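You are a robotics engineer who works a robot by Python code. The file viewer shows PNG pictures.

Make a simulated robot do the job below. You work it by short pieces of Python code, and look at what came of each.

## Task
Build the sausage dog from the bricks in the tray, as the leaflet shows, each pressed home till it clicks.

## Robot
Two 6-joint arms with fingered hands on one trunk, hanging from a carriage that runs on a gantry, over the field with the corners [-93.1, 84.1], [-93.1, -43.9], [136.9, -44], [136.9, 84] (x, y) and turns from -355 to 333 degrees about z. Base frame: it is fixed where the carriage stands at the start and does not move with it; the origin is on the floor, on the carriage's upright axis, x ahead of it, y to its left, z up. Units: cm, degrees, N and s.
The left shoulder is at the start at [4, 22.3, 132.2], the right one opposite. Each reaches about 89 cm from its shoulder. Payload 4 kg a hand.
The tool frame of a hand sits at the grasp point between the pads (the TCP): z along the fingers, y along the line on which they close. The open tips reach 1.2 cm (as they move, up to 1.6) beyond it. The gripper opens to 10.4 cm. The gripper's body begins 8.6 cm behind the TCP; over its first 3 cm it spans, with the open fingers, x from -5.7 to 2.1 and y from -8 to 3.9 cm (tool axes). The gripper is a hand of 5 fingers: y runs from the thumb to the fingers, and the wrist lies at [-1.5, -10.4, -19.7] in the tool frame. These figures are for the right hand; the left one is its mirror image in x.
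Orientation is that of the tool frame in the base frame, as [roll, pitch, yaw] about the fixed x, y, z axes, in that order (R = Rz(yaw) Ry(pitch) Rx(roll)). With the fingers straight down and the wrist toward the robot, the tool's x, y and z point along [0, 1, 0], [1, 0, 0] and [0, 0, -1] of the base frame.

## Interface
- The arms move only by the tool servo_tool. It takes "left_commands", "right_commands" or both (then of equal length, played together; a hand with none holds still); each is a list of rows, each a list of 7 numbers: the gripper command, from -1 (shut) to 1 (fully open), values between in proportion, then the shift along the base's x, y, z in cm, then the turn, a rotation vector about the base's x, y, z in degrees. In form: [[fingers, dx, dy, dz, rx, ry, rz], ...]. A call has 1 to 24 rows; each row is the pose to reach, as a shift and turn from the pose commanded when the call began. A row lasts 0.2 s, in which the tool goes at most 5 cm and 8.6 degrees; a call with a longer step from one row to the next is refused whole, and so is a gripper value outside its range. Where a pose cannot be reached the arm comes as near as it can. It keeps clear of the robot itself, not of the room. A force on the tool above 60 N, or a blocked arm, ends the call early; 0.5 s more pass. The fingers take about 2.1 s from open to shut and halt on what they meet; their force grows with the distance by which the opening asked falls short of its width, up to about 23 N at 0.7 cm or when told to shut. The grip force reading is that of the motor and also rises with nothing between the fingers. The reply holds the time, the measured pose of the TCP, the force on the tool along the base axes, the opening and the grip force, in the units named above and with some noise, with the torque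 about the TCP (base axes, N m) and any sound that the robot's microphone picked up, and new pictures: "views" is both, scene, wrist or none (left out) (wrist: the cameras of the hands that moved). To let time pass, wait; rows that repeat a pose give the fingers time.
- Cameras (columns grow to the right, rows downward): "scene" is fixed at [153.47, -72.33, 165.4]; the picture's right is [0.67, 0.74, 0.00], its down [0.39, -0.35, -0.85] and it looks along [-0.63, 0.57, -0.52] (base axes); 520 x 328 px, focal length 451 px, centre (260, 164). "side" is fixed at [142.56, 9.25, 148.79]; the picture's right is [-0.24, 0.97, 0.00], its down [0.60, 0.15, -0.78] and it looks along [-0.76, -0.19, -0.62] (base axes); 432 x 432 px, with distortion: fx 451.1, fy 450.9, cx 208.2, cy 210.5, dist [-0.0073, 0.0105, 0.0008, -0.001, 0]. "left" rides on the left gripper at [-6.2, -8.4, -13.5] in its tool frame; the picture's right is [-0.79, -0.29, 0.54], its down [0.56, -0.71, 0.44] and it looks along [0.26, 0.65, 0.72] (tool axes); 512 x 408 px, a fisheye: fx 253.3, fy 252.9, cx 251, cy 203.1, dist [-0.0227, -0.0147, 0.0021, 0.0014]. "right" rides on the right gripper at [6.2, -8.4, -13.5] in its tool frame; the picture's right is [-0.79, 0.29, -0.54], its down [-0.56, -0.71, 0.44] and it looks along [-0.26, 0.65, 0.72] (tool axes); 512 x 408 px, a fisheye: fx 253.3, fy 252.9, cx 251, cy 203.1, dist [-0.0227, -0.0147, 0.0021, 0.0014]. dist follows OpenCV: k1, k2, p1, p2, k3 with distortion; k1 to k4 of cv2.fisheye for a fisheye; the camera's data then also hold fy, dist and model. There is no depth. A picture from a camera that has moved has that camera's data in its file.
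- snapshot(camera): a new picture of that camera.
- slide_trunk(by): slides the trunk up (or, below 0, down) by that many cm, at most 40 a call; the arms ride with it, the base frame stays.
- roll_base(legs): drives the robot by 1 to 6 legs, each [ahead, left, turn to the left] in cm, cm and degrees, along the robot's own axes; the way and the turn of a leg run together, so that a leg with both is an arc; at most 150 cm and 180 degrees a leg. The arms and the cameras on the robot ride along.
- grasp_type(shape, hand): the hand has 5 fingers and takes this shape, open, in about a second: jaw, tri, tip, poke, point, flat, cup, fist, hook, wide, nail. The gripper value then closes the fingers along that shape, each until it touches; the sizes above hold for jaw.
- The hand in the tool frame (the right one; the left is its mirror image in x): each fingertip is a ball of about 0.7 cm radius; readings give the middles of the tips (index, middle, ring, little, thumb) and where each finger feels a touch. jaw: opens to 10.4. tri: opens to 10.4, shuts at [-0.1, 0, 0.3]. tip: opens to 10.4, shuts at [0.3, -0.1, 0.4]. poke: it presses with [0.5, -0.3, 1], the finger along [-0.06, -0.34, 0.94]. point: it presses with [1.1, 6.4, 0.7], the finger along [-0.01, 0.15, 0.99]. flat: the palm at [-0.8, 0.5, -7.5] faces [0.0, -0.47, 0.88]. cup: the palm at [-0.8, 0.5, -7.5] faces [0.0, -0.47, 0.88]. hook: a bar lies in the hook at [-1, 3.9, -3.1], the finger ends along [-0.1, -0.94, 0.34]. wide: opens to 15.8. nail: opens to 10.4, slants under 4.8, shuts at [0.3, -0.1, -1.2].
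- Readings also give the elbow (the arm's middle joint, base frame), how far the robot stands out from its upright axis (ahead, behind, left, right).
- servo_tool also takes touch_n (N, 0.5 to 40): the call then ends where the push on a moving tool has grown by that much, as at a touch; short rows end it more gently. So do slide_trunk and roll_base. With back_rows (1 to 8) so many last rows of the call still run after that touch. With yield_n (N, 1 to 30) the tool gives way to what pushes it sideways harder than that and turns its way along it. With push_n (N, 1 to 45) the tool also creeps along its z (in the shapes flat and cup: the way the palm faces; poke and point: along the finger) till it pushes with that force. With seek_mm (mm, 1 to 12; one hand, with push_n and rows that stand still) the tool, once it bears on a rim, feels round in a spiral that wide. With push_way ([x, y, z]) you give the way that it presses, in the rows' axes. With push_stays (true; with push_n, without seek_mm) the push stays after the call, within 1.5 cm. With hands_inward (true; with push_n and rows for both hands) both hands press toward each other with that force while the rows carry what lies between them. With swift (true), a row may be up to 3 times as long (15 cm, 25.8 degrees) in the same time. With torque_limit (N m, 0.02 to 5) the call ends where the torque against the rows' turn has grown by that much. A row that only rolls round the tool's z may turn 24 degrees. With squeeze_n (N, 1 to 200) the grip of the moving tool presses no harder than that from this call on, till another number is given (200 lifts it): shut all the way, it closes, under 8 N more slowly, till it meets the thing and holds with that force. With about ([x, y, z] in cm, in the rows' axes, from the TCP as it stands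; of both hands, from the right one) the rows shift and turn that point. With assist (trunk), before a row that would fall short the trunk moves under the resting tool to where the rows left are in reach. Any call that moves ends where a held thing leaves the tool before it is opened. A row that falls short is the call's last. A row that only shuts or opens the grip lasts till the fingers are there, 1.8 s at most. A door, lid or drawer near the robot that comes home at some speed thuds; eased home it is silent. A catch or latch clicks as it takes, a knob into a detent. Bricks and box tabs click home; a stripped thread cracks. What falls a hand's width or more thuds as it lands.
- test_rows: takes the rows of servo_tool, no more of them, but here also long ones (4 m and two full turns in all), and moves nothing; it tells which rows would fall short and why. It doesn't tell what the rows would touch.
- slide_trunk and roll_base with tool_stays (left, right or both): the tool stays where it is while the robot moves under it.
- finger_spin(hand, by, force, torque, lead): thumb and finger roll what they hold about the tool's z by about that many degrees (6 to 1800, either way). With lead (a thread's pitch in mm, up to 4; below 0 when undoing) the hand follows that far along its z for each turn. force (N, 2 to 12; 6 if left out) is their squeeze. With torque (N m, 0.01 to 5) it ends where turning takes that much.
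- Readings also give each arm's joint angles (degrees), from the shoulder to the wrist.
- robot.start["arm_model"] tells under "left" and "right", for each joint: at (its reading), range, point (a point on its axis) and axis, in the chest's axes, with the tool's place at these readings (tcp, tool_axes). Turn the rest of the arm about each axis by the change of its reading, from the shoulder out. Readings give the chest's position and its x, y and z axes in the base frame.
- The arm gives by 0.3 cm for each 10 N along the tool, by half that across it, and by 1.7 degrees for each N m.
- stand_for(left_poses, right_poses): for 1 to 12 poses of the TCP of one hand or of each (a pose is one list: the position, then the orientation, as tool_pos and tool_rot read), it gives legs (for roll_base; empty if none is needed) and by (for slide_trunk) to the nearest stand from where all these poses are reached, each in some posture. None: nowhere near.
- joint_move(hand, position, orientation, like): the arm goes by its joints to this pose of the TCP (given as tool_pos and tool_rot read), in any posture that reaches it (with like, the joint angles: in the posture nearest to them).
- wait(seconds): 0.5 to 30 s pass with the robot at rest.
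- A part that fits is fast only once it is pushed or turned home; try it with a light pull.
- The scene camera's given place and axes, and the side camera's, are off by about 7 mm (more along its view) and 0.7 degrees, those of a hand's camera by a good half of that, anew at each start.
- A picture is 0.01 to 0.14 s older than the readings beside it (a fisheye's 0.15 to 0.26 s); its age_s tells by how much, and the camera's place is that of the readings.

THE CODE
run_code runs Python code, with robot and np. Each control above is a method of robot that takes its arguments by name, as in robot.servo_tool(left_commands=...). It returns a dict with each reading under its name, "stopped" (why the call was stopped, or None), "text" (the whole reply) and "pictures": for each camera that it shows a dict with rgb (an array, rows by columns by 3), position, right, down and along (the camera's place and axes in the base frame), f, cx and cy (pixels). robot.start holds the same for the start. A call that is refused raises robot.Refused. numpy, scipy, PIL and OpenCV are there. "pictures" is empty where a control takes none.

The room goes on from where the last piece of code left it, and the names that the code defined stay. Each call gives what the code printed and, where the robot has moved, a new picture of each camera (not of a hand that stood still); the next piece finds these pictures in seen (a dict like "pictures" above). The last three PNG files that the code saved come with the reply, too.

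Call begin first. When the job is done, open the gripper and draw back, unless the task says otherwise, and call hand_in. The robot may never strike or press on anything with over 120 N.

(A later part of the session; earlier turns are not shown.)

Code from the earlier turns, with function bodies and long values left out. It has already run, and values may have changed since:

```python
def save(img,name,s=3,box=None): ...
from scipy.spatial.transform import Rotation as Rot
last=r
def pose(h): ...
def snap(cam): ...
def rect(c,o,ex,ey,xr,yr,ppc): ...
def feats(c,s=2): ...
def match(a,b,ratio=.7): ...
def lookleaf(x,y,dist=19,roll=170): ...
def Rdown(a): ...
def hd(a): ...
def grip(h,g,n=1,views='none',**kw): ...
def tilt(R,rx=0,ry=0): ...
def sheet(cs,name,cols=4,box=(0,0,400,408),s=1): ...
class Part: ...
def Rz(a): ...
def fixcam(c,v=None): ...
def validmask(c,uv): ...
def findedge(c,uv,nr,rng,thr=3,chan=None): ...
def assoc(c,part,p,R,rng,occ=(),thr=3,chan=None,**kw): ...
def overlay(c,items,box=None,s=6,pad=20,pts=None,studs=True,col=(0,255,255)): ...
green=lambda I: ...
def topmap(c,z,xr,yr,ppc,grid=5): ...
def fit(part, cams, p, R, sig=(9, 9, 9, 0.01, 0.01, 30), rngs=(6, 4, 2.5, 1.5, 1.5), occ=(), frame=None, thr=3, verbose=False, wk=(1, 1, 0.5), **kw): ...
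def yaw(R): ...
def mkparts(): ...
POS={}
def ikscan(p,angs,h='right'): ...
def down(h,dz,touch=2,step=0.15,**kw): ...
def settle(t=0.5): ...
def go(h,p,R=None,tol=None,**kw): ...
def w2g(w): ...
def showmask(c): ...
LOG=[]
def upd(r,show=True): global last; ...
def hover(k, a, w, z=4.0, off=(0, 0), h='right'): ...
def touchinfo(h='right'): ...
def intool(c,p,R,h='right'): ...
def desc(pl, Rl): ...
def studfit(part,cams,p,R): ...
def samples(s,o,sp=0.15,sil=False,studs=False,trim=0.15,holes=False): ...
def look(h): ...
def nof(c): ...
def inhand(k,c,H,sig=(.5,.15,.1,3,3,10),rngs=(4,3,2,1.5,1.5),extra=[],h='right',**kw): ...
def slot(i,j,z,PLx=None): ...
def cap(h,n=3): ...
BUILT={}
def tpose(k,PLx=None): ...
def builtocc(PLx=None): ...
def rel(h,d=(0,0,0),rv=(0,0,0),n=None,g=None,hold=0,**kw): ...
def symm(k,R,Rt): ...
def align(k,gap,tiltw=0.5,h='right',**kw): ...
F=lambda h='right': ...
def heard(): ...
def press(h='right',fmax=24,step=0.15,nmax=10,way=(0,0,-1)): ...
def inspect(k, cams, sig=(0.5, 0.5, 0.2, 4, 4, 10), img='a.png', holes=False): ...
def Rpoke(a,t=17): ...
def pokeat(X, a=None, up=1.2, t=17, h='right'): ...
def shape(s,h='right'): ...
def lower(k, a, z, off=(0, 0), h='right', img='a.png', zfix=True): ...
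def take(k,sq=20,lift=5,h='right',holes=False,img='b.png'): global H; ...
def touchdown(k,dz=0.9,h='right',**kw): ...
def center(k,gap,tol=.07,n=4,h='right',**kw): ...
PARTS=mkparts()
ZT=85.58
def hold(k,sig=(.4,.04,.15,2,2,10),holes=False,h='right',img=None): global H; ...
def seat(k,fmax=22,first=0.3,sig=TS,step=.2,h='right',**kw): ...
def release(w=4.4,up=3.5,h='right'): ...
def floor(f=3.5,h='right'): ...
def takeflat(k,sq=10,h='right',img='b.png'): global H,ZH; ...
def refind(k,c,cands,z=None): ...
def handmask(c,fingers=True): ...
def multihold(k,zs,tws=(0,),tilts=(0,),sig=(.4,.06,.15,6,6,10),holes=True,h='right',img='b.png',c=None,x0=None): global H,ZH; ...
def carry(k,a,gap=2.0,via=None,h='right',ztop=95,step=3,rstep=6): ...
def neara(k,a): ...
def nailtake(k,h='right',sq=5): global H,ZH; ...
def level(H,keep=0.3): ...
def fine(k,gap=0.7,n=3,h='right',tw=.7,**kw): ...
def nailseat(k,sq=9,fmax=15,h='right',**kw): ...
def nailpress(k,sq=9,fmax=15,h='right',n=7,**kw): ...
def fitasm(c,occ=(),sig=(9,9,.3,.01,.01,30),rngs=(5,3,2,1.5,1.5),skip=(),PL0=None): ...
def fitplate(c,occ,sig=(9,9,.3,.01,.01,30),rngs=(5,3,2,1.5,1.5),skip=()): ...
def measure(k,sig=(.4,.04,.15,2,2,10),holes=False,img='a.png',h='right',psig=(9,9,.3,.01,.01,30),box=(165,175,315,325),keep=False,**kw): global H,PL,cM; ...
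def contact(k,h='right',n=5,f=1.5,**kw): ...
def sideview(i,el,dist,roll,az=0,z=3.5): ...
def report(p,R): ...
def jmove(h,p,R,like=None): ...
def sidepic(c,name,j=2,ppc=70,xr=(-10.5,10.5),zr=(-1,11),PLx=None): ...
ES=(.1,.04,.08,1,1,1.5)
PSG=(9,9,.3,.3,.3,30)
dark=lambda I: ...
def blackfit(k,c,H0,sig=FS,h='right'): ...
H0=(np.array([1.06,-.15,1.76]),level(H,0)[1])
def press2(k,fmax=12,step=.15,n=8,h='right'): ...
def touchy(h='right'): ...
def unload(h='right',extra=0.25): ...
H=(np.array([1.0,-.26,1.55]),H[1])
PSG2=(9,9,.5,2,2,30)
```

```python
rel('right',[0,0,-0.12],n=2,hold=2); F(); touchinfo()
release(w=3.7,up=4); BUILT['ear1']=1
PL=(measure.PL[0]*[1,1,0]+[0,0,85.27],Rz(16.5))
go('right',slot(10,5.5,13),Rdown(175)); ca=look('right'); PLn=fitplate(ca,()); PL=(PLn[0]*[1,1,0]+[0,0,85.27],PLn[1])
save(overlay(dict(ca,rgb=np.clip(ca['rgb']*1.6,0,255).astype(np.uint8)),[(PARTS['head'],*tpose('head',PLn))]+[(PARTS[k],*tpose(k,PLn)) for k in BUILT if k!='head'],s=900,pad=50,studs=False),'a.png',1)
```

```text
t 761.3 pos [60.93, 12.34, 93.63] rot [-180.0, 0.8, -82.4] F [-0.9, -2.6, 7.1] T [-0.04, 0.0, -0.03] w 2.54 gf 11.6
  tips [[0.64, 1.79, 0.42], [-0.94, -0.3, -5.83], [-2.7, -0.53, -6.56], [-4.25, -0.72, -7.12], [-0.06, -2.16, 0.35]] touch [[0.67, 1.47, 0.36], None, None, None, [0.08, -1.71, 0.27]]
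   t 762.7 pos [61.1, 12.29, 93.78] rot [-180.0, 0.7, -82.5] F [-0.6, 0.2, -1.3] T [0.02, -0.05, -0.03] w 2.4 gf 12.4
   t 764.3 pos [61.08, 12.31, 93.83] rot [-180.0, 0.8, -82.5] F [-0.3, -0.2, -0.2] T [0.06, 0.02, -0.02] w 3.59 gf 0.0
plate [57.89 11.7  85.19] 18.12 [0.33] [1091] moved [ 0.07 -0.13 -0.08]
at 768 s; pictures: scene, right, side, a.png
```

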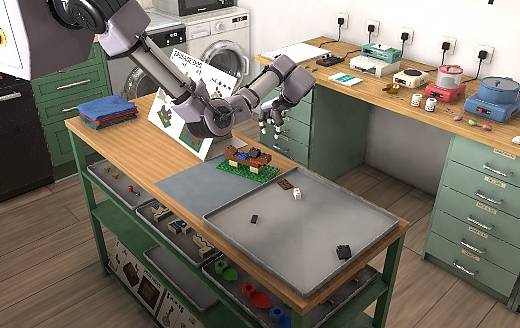

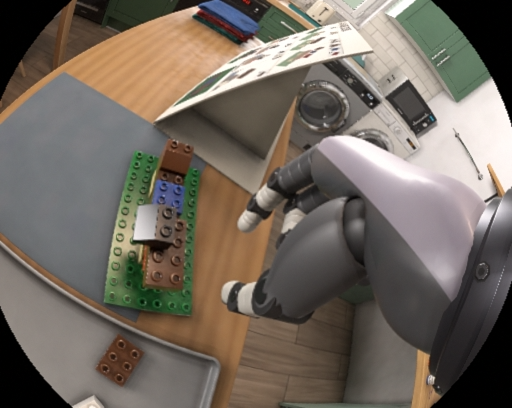

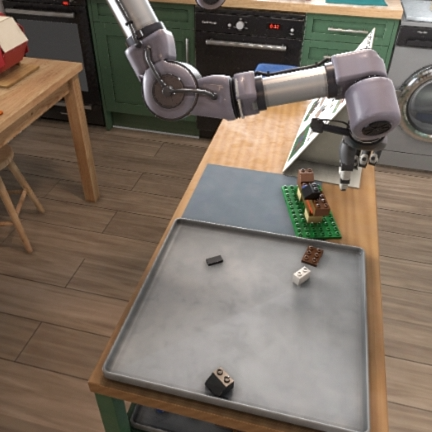

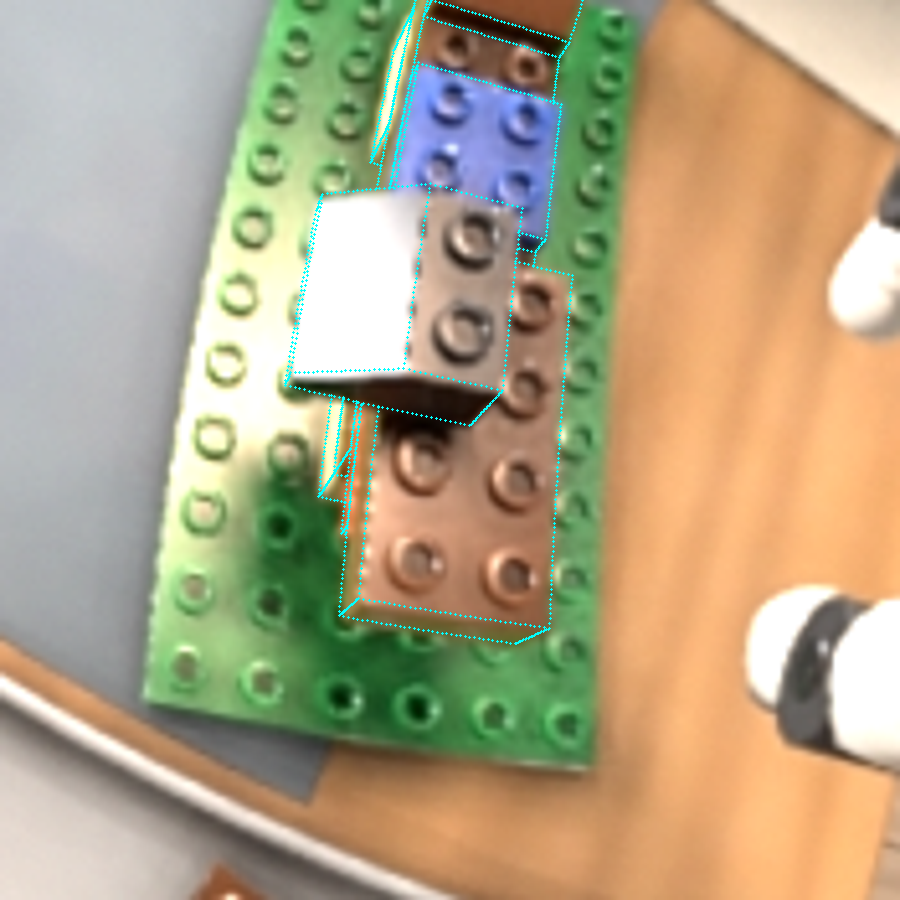

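```python
go('right',(72,9,102),Rdown(140)); go('right',(85,6,98),Rdown(90)); go('right',(101,3,94),Rdown(50))
p,R=POS['ear2']; POS['ear2']=(np.array([105.7,2.2,ZT]),R)
DTW=-9
ok,c=hover('ear2',46,4.6,z=5,off=(0.47,0.02))
save(overlay(c,[(PARTS['ear2'],*POS['ear2'])],s=600,pad=40),'b.png',1)
if ok: H=lower('ear2',46,1.92,off=(0.47,0.02)); touchinfo()
```

```text
ear2 [105.6    2.13  85.58] -35.6 [0.14] [136] moved [-0.1  -0.07 -0.  ] -0.9
  ear2 [105.6    2.13  85.58] -35.3 [0.15] [138]
  ear2 [105.77   2.01  85.58] -35.6 [0.15] [130]
   t 785.4 pos [105.55, 2.27, 87.45] rot [-179.7, -0.2, 135.7] F [-0.5, -1.4, -0.8] T [0.05, 0.0, 0.0] w 4.24 gf 0.0
before closing pos [-0.32 -0.06  2.05] tilt(x,y) [-0.29  0.28] twist -8.3 [0.16] [133]
  tips [[0.82, 2.9, 0.46], [-0.98, -0.4, -4.75], [-2.67, -0.72, -5.63], [-4.26, -0.91, -6.17], [-0.02, -3.1, 0.28]] touch None
at 785 s; pictures: scene, right, side, b.png, a.png
```

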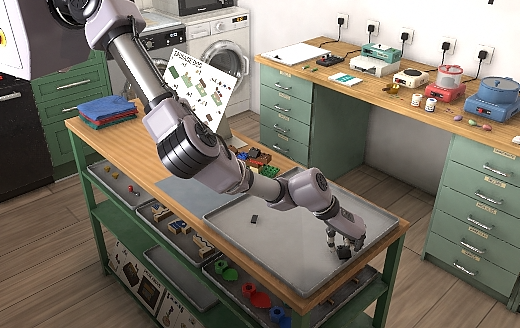

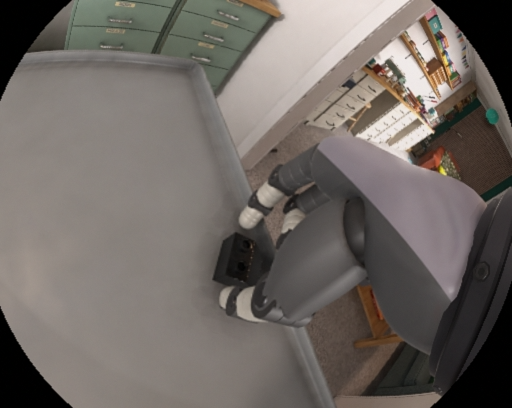

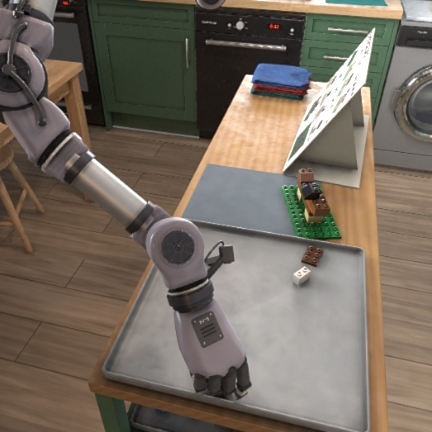

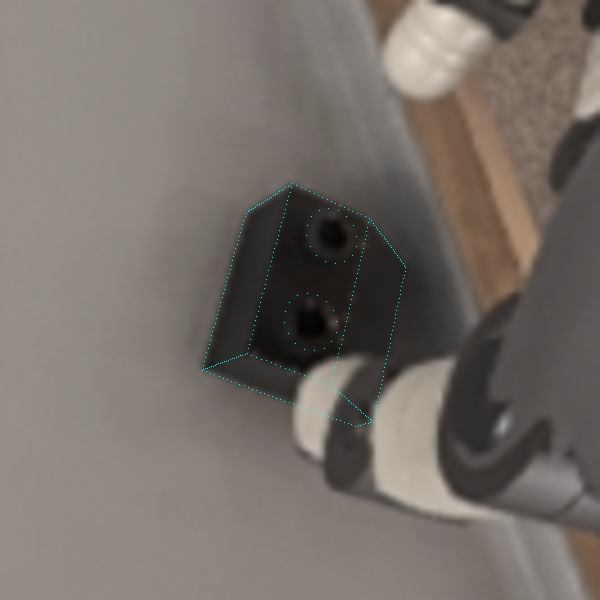

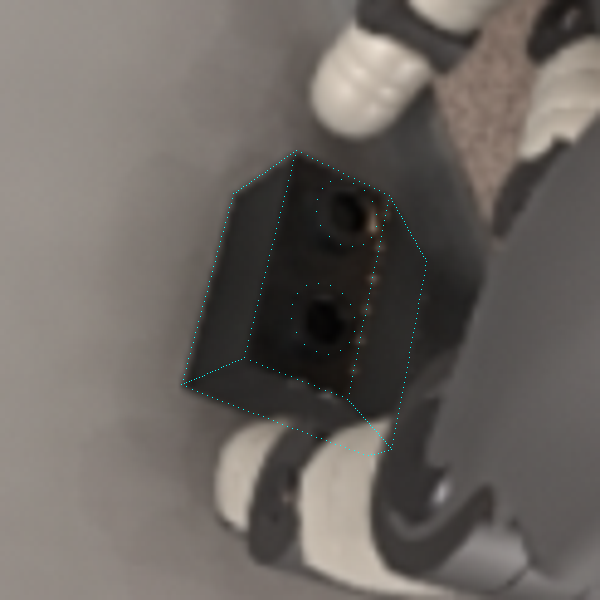

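```python
rel('right',pose('right')[1]@[0.17,0,0.05]); settle()
H=(np.array([-.45,-.05,1.85]),H[1])
take('ear2',sq=12); ZH=1.75; hold('ear2',sig=(.4,.05,.15,4,4,10),img='a.png')
go('right',(92,3,95),Rdown(70)); hold('ear2',sig=(.4,.05,.15,4,4,10))
go('right',(80,4,97),Rdown(112)); hold('ear2',sig=(.4,.05,.15,4,4,10),img='a.png')
```

```text
t 788.1 pos [105.46, 2.44, 87.44] rot [-179.7, -0.2, 135.7] F [-1.2, -0.4, 0.2] T [0.0, 0.02, -0.03] w 2.66 gf 6.0
  tips [[0.78, 1.96, 0.38], [-1.0, -0.31, -5.48], [-2.59, -0.72, -6.26], [-4.16, -0.88, -6.8], [-0.12, -2.19, 0.19]] touch [[0.58, 1.39, 0.44], None, None, None, [0.04, -1.8, 0.31]]
   t 788.7 pos [105.46, 2.45, 87.44] rot [-179.7, -0.2, 135.7] F [-0.1, 0.6, 0.3] T [-0.02, 0.02, 0.01] w 2.55 gf 12.2
  tips [[0.69, 1.8, 0.36], [-1.05, -0.33, -5.84], [-2.74, -0.61, -6.4], [-4.31, -0.67, -7.0], [-0.12, -2.19, 0.19]] touch [[0.55, 1.39, 0.46], None, None, None, [0.04, -1.7, 0.36]]
   t 790.6 pos [105.37, 2.49, 92.34] rot [-179.7, -0.2, 135.7] F [-0.1, 0.4, -0.3] T [0.03, 0.0, 0.01] w 2.52 gf 12.0
  tips [[0.69, 1.8, 0.36], [-1.05, -0.33, -5.84], [-2.74, -0.61, -6.4], [-4.34, -0.66, -7.06], [0.02, -2.16, 0.31]] touch [[0.6, 1.44, 0.37], None, None, None, [0.13, -1.72, 0.33]]
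in hand pos [-0.41  0.04  1.87] tilt(x,y) [-0.22  0.38] twist -9.6 [0.15] [117] [0.03 0.05 0.06 1.29 0.59 0.75]
hand pos [-0.39 -0.01  1.8 ] tilt(x,y) [-0.07  0.51] twist -10.0 ty -0.02199295293491982 [0.17] [115] [0.03 0.04 0.06 1.3  0.62 0.74]
hand pos [-0.39 -0.02  1.76] tilt(x,y) [0.2  1.13] twist -11.0 ty -0.03084888493503693 [0.16] [113] [0.03 0.04 0.06 1.27 0.61 0.75]
hand pos [-0.39  0.01  1.8 ] tilt(x,y) [1.43 2.  ] twist -11.6 ty 0.010855148665047429 [0.22] [116] [0.03 0.04 0.06 1.13 0.62 0.67]
at 797 s; pictures: scene, right, side, b.png, a.png
```

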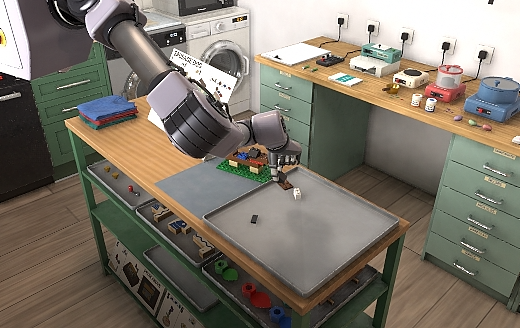

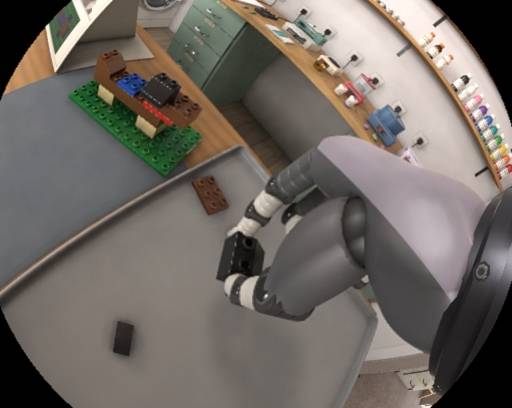

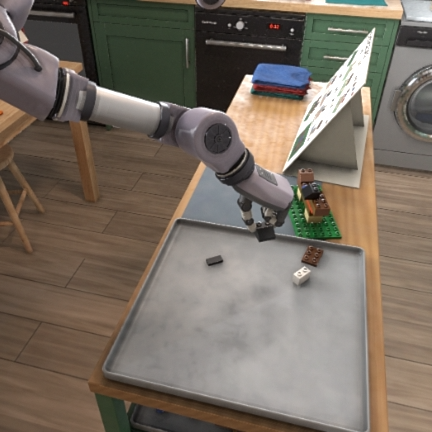

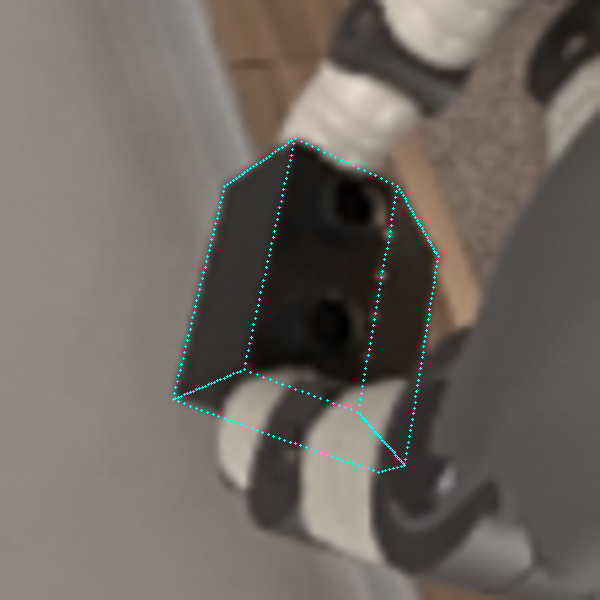

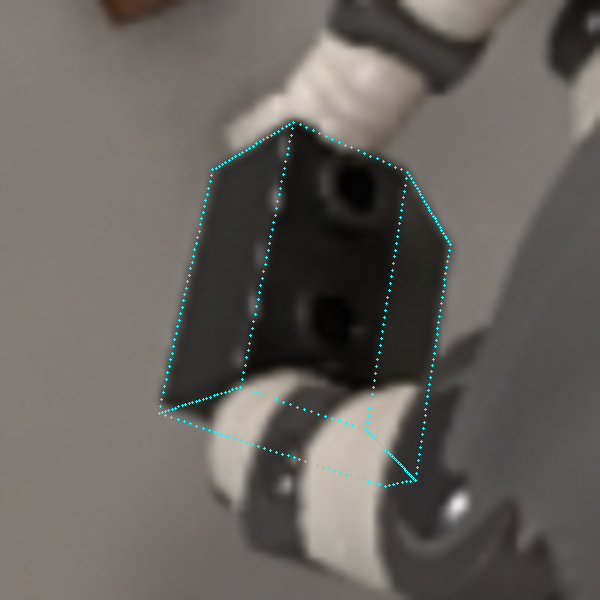

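```python
go('right',(70,7,101),Rdown(155)); 
tp_,tR_=tpose('ear2'); go('right',tp_+PL[1]@[0.5,2.5,6.2],Rdown(187))
hold('ear2',sig=(.4,.05,.15,4,4,10),img='b.png'); Ha=H
ZH=1.72; H=level(H,.5)
ES2=(.03,.04,.06,.3,.3,.5)
carry('ear2',187,ztop=98.5,gap=3.0)
d,rv,ab=measure('ear2',sig=ES2,psig=PSG,keep=True); rel('right',d+PL[1]@[0,.2,2.7],rv*[.7,.7,1],about=[float(x) for x in ab])
d,rv,ab=measure('ear2',sig=ES2,psig=PSG,keep=True); rel('right',d+PL[1]@[0,.2,2.6])
d,rv,ab=measure('ear2',sig=ES2,psig=PSG,keep=True)
```

```text
hand pos [-0.41 -0.01  1.81] tilt(x,y) [0.84 0.92] twist -11.4 ty -0.01909877036812288 [0.23] [118] [0.03 0.04 0.06 1.08 0.61 0.63]
hand pos [-0.41 -0.02  1.78] tilt(x,y) [0.51 0.47] twist -11.4 ty 0.01 med [0.29] n [121] | plate [-0.02  0.04  0.09] 18.1 [0.32] 
   TO GO [ 0.18  0.12 -3.03] turn [ 0.44 -0.28  0.41]
hand pos [-0.41 -0.02  1.78] tilt(x,y) [0.52 0.47] twist -11.4 ty 0.00 med [0.31] n [120] | plate [0.04 0.02 0.03] 18.1 [0.33] 
   TO GO [ 0.08 -0.1  -2.75] turn [ 0.43 -0.29 -0.16]
hand pos [-0.41 -0.04  1.77] tilt(x,y) [0.49 0.46] twist -11.5 ty -0.02 med [0.31] n [120] | plate [ 0.11  0.1  -0.01] 18.1 [0.32] 
   TO GO [ 0.03 -0.23 -2.63] turn [ 0.42 -0.27 -0.21]
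at 808 s; pictures: scene, right, side, b.png, a.png
```

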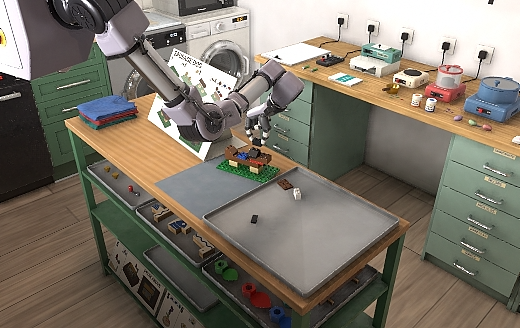

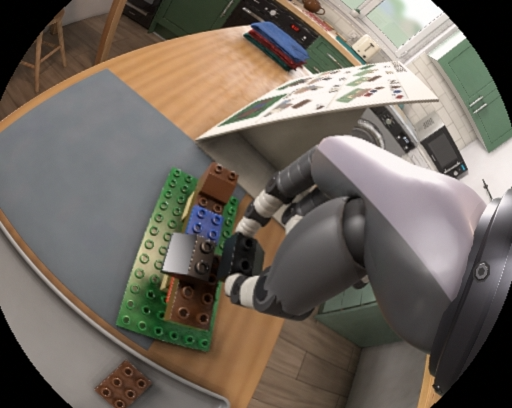

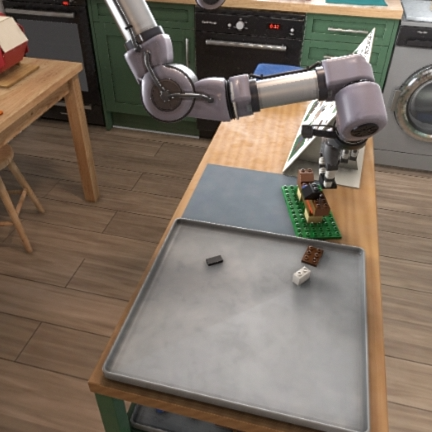

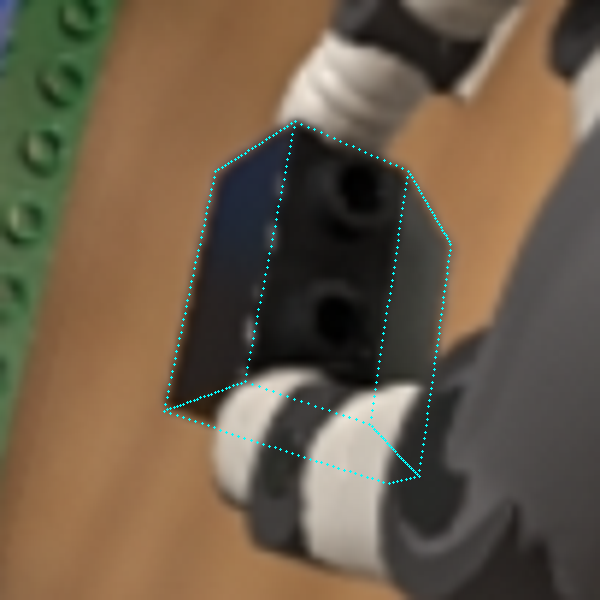

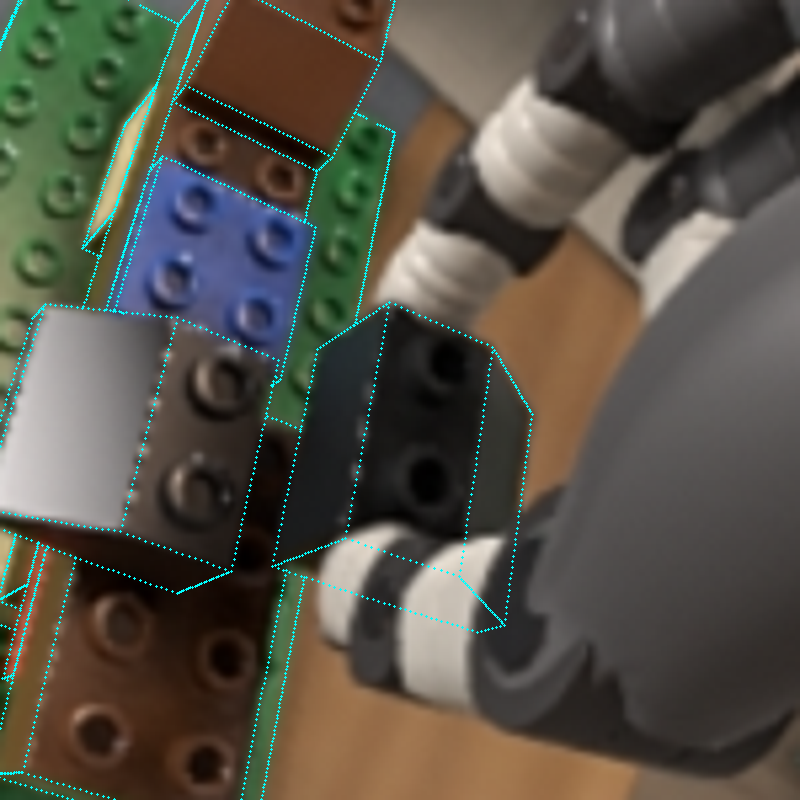

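```python
rel('right',[0,0,-1.0],n=5,hold=2); F()
rel('right',[0,0,-0.9],n=5,hold=2); F()
ES3=(.01,.02,.03,.1,.1,.2); ZH=1.76
oc=lambda: [(PARTS['ear1'],*tpose('ear1',measure.PL))]
for i in range(4):
    d,rv,ab=measure('ear2',sig=ES3,psig=PSG,keep=True,occ=oc()); dp=d@PL[1]; err=dp[:2]-[0,-0.03]
    if np.linalg.norm(err)<.05 and dp[2]>-.7: break
    rel('right',PL[1]@[err[0]*.85,err[1]*.85,min(0,dp[2]+.62)]); F()
d,dc=contact('ear2',sig=ES3,psig=PSG,keep=True,occ=oc()); touchinfo()
```

```text
t 809.5 pos [60.38, 14.21, 95.63] rot [-179.8, 0.0, -83.1] F [0.2, -0.3, 0.3] T [-0.01, 0.0, 0.01] w 2.52 gf 11.9
   t 811.0 pos [60.35, 13.97, 94.8] rot [-179.8, 0.0, -83.1] F [0.3, -0.3, 0.4] T [-0.02, -0.01, -0.04] w 2.52 gf 12.5
hand pos [-0.41 -0.04  1.77] tilt(x,y) [0.42 0.46] twist -11.4 ty -0.04 med [0.34] n [93] | plate [-0.13  0.03  0.11] 18.1 [0.33] 
   TO GO [ 0.09 -0.23 -0.72] turn [ 0.33 -0.23 -0.15]
   t 812.2 pos [60.29, 13.91, 94.64] rot [-179.8, 0.0, -83.1] F [-0.1, 0.6, 0.3] T [-0.01, 0.03, 0.02] w 2.52 gf 12.3
hand pos [-0.41 -0.03  1.78] tilt(x,y) [0.41 0.47] twist -11.4 ty -0.03 med [0.37] n [89] | plate [0.09 0.04 0.02] 18.0 [0.32] 
   TO GO [ 0.14 -0.09 -0.59] turn [ 0.24 -0.25 -0.13]
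   t 813.2 pos [60.59, 13.93, 94.62] rot [-179.9, 0.0, -83.1] F [-0.2, 0.3, 0.0] T [0.02, 0.02, 0.01] w 2.52 gf 12.0
hand pos [-0.41 -0.02  1.79] tilt(x,y) [0.41 0.47] twist -11.4 ty -0.00 med [0.41] n [84] | plate [ 0.03 -0.04  0.02] 18.1 [0.32] 
   TO GO [ 0.   -0.07 -0.49] turn [ 0.32 -0.25 -0.16]
   t 817.4 pos [60.61, 13.91, 94.25] rot [-179.8, 0.0, -83.1] F [0.0, -0.7, 4.3] T [-0.01, -0.02, 0.05] w 2.51 gf 11.4
hand pos [-0.41 -0.    1.79] tilt(x,y) [0.42 0.46] twist -11.4 ty 0.01 med [0.39] n [85] | plate [-0.06  0.13  0.05] 17.8 [0.33] 
   TO GO [-0.03 -0.08 -0.19] turn [ 0.31 -0.19 -0.46]
   with contact depth [-0.08 -0.03 -0.3 ]
  tips [[0.69, 1.8, 0.36], [-1.05, -0.33, -5.84], [-2.74, -0.61, -6.4], [-4.34, -0.66, -7.06], [-0.06, -2.23, 0.29]] touch [[0.57, 1.41, 0.45], None, None, None, [0.02, -1.71, 0.3]]
at 818 s; pictures: scene, right, side, a.png
```

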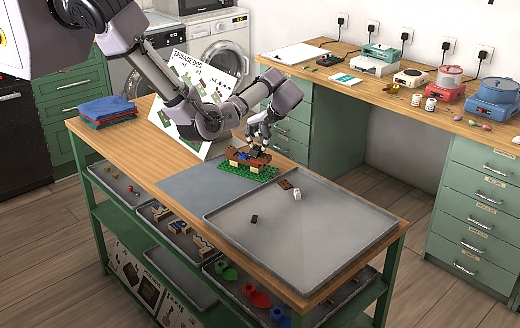

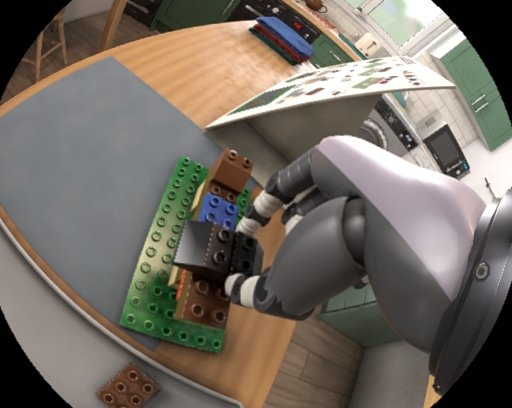

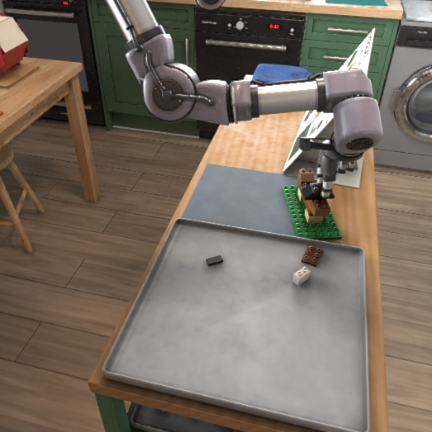

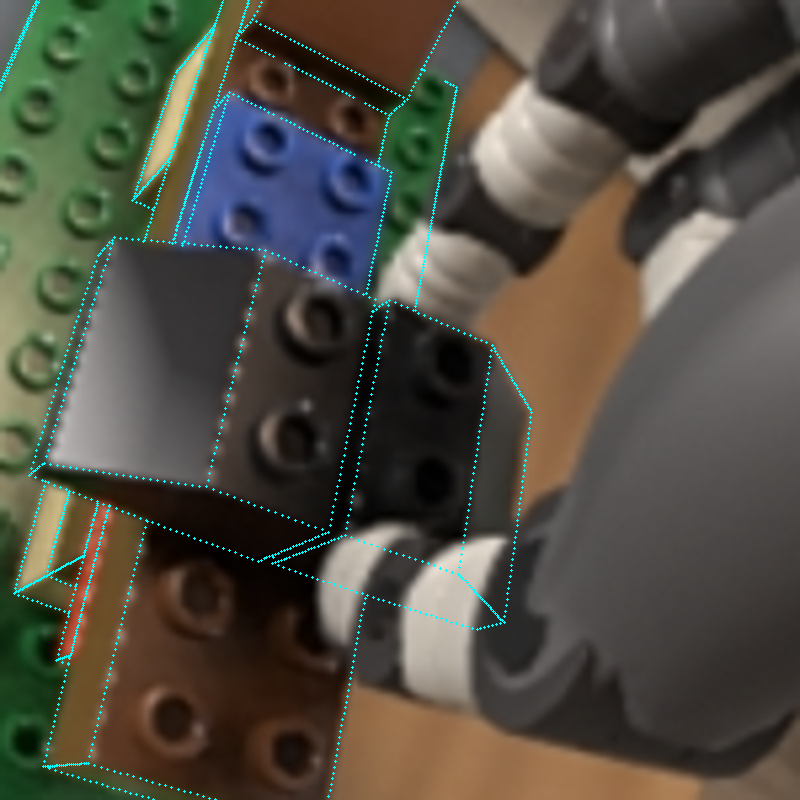

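```python
def press2(k,fmax=12,step=.15,n=8,h='right'):
    ck=False
    for i in range(n):
        f=np.array(last.get(h+'_mean force',[0,0,0])); lat=np.clip(f[:2]*0.02,-.05,.05)*(np.abs(f[:2])>.7)
        rel(h,[lat[0],lat[1],-step],n=2,hold=2); ck=heard(); F(h); print('      ',last.get(h+'_touch'))
        if ck or last.get('stopped') or last[h+'_mean force'][2]>fmax: break
    return ck
print(press2('ear2',fmax=11)); d,rv,ab=measure('ear2',sig=(.1,.04,.2,1,1,1),psig=PSG,keep=True,occ=oc())
```

```text
t 818.9 pos [60.69, 14.0, 94.09] rot [-179.8, -0.1, -83.2] F [-0.5, -1.8, 5.0] T [-0.08, 0.01, 0.0] w 2.52 gf 12.0
       [[0.61, 1.36, 0.36], None, None, None, [0.01, -1.68, 0.34]]
   t 819.8 pos [60.63, 13.93, 93.98] rot [-179.8, -0.1, -83.2] F [-0.4, -0.9, 4.8] T [-0.04, 0.01, 0.07] w 2.52 gf 12.1
       [[0.62, 1.41, 0.38], None, None, None, [-0.03, -1.69, 0.3]]
  >> 820.7 heard: click
   t 820.7 pos [60.64, 13.88, 93.93] rot [-179.8, 0.0, -83.2] F [-0.4, -0.8, 7.2] T [-0.03, 0.0, 0.01] w 2.54 gf 12.1
       [[0.58, 1.4, 0.4], None, None, None, [0.01, -1.69, 0.3]]
True
hand pos [-0.41 -0.    1.7 ] tilt(x,y) [0.34 0.84] twist -11.5 ty -0.00 med [0.25] n [71] | plate [0.03 0.14 0.03] 18.0 [0.32] 
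   TO GO [-0.04 -0.02  0.04] turn [ 0.04 -0.57 -0.51]
at 821 s; pictures: scene, right, side, a.png
```

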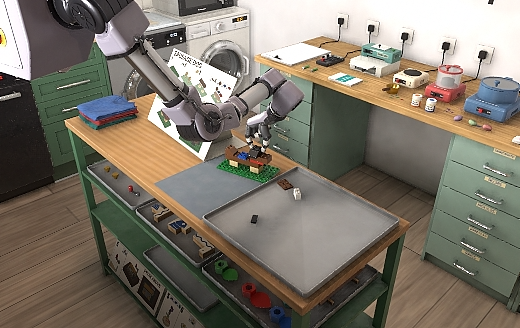

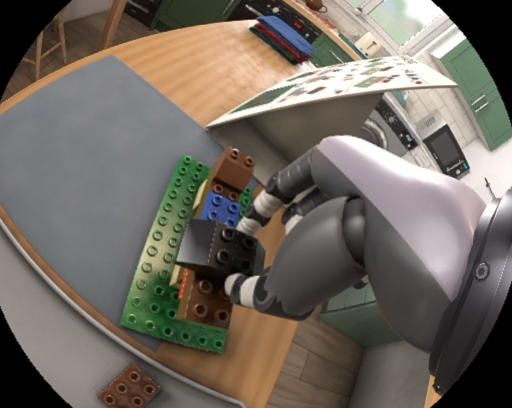

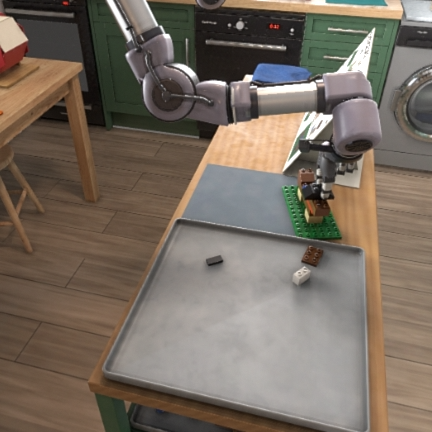

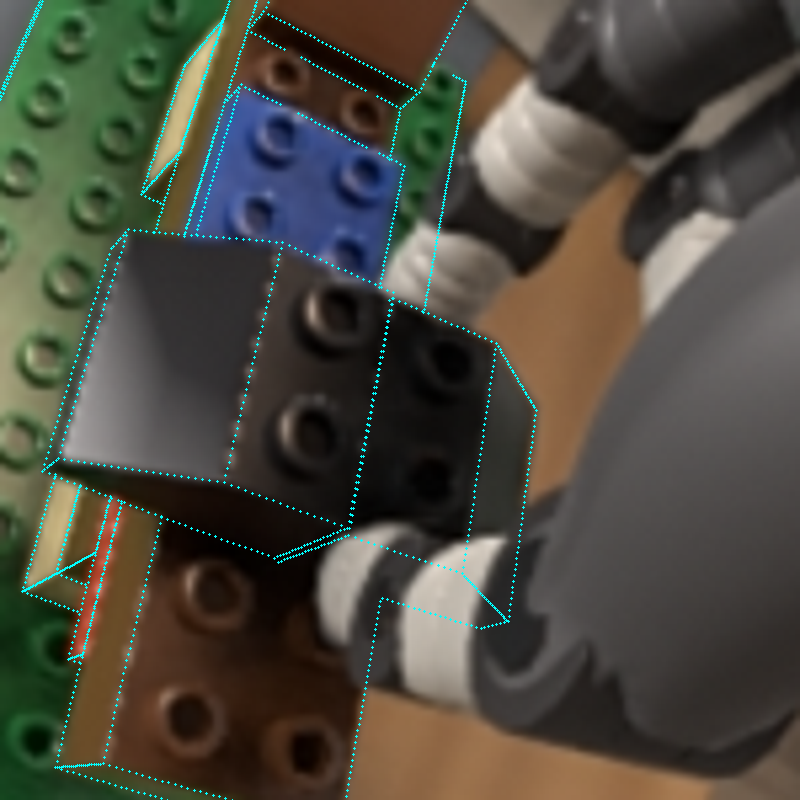

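```python
def release(w=4.4,up=3.5,h='right'):
    for i in range(7):
        fz=last.get(h+'_mean force',last[h+'_ft_force'])[2]
        if fz<3.0: break
        rel(h,(0,0,0.13 if fz<7 else 0.3),n=2,hold=2)
    F(h); grip(h,w2g(w),2); F(h); rel(h,(0,0,up),n=7)
release(w=3.8,up=4.2); BUILT['ear2']=1
go('right',slot(11,5,13.5),Rdown(165)); ca=look('right'); PLn=fitplate(ca,()); PL=(PLn[0]*[1,1,0]+[0,0,85.27],PLn[1])
save(overlay(dict(ca,rgb=np.clip(ca['rgb']*1.4,0,255).astype(np.uint8)),[(PARTS['head'],*tpose('head',PLn))]+[(PARTS[k],*tpose(k,PLn)) for k in BUILT if k!='head'],s=700,pad=40,studs=False),'b.png',1)
go('right',(78,12,99),Rdown(140))
DTW=-9
ok,c=hover('white',137,4.5,z=5,off=(-0.5,0.17))
if ok: H=lower('white',137,1.8,off=(-0.5,0.17)); touchinfo()
```

```text
t 822.2 pos [60.61, 13.98, 94.03] rot [-179.8, 0.0, -83.1] F [0.3, -0.8, 1.2] T [0.0, -0.01, 0.06] w 2.54 gf 12.1
   t 823.9 pos [60.57, 13.94, 93.98] rot [-179.8, 0.0, -83.1] F [-0.2, 0.0, 0.9] T [0.01, 0.0, 0.05] w 3.79 gf 0.1
plate [57.83 11.64 85.31] 17.48 [0.35] [1078] moved [-0.06 -0.06  0.04]
white [80.05 11.99 85.58] 55.8 [0.12] [117] moved [ 0.07  0.1  -0.02] 0.9
  white [80.05 11.99 85.58] 55.8 [0.12] [116]
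  white [80.04 12.08 85.58] 55.6 [0.16] [115]
   t 840.4 pos [80.26, 12.58, 87.58] rot [-179.7, -0.1, -133.1] F [-0.3, 0.0, 0.1] T [0.02, 0.04, 0.0] w 4.28 gf 0.1
before closing pos [ 0.55 -0.16  2.01] tilt(x,y) [-0.08  0.24] twist -8.7 [0.18] [126]
  tips [[0.83, 2.84, 0.39], [-1.0, -0.43, -4.7], [-2.63, -0.76, -5.55], [-4.24, -1.04, -6.19], [0.02, -2.98, 0.27]] touch None
at 840 s; pictures: scene, right, side, b.png, a.png
```

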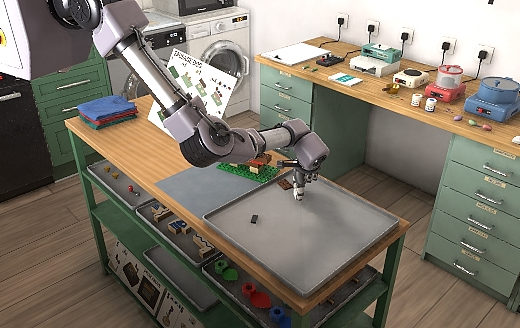

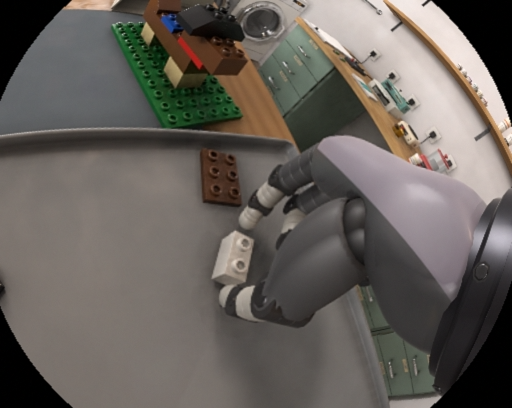

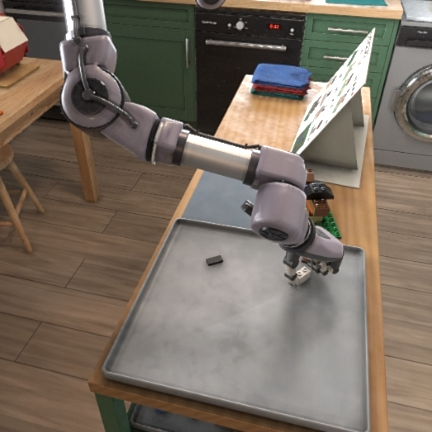

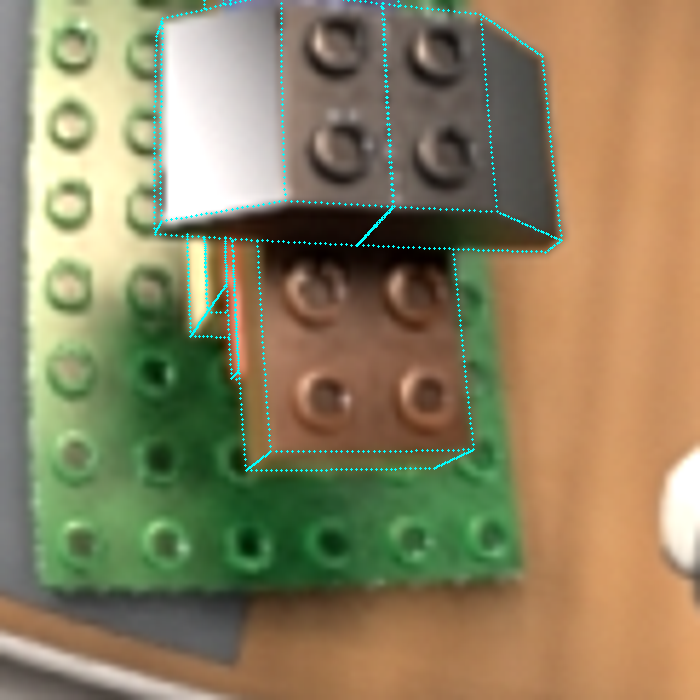

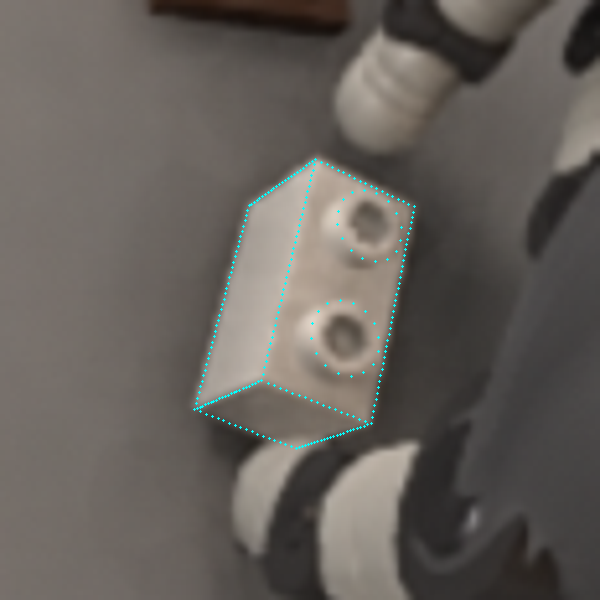

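```python
import time, inspect as _ins
print(H, ZH, DTW)
c=look('right')
print(c.keys() if isinstance(c,dict) else type(c))
```

```text
(array([ 0.55, -0.16,  2.01]), array([[-0.99,  0.15,  0.  ],
       [ 0.15,  0.99, -0.  ],
       [-0.  , -0.  , -1.  ]])) 1.76 -9
dict_keys(['position', 'right', 'down', 'along', 'f', 'cx', 'cy', 'fy', 'dist', 'model', 'age_s', 'rgb', 'hand', 'left_pose', 'left_tips', 'right_pose', 'right_tips', 'right_read', 'fixed', 'mask'])
at 841 s; pictures: scene, side
```

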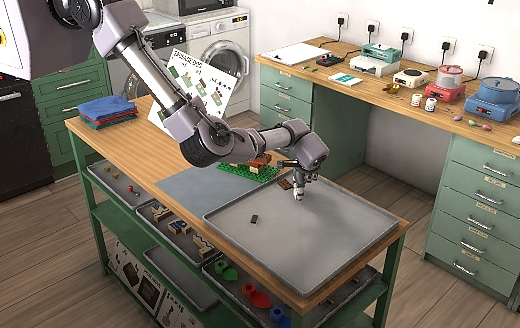

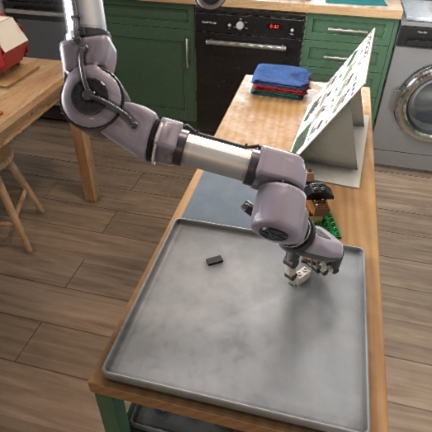

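```python
rel('right',(0,0,-0.15),n=2,hold=1)
print(F())
take('white',sq=12)
print(H,ZH)
```

```text
   t 841.7 pos [80.38, 12.54, 87.28] rot [-179.7, -0.1, -133.1] F [0.0, 0.2, 0.0] T [-0.01, 0.02, -0.02] w 4.28 gf 0.1
None
   t 843.4 pos [80.36, 12.57, 87.31] rot [-179.7, -0.1, -133.1] F [-0.2, -1.4, 0.3] T [-0.01, -0.01, -0.02] w 2.65 gf 6.1
  tips [[0.71, 1.93, 0.42], [-1.05, -0.33, -5.38], [-2.55, -0.69, -6.25], [-4.21, -0.94, -6.7], [-0.04, -2.25, 0.31]] touch [[0.54, 1.32, 0.36], None, None, None, [0.04, -1.64, 0.33]]
   t 844.0 pos [80.35, 12.57, 87.31] rot [-179.7, -0.1, -133.1] F [-0.4, 0.0, -0.4] T [0.01, -0.02, -0.02] w 2.68 gf 12.1
  tips [[0.68, 1.85, 0.39], [-0.97, -0.31, -5.8], [-2.63, -0.48, -6.49], [-4.29, -0.8, -7.03], [-0.08, -2.21, 0.32]] touch [[0.58, 1.39, 0.42], None, None, None, [-0.01, -1.76, 0.33]]
   t 845.9 pos [80.42, 12.51, 92.2] rot [179.8, 0.0, -133.1] F [0.8, -0.1, -0.6] T [-0.01, -0.01, 0.01] w 2.52 gf 12.0
  tips [[0.68, 1.85, 0.39], [-0.97, -0.31, -5.8], [-2.62, -0.4, -6.59], [-4.29, -0.8, -7.03], [0.01, -2.15, 0.27]] touch [[0.62, 1.43, 0.41], None, None, None, [0.1, -1.75, 0.18]]
in hand pos [0.53 0.07 1.98] tilt(x,y) [1.53 0.38] twist -10.5 [0.2] [103] [0.03 0.05 0.07 1.12 0.68 0.61]
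(array([0.53, 0.07, 1.98]), array([[-0.98,  0.18, -0.03],
       [ 0.18,  0.98, -0.01],
       [ 0.03, -0.01, -1.  ]])) 1.76
at 846 s; pictures: scene, right, side, b.png
```

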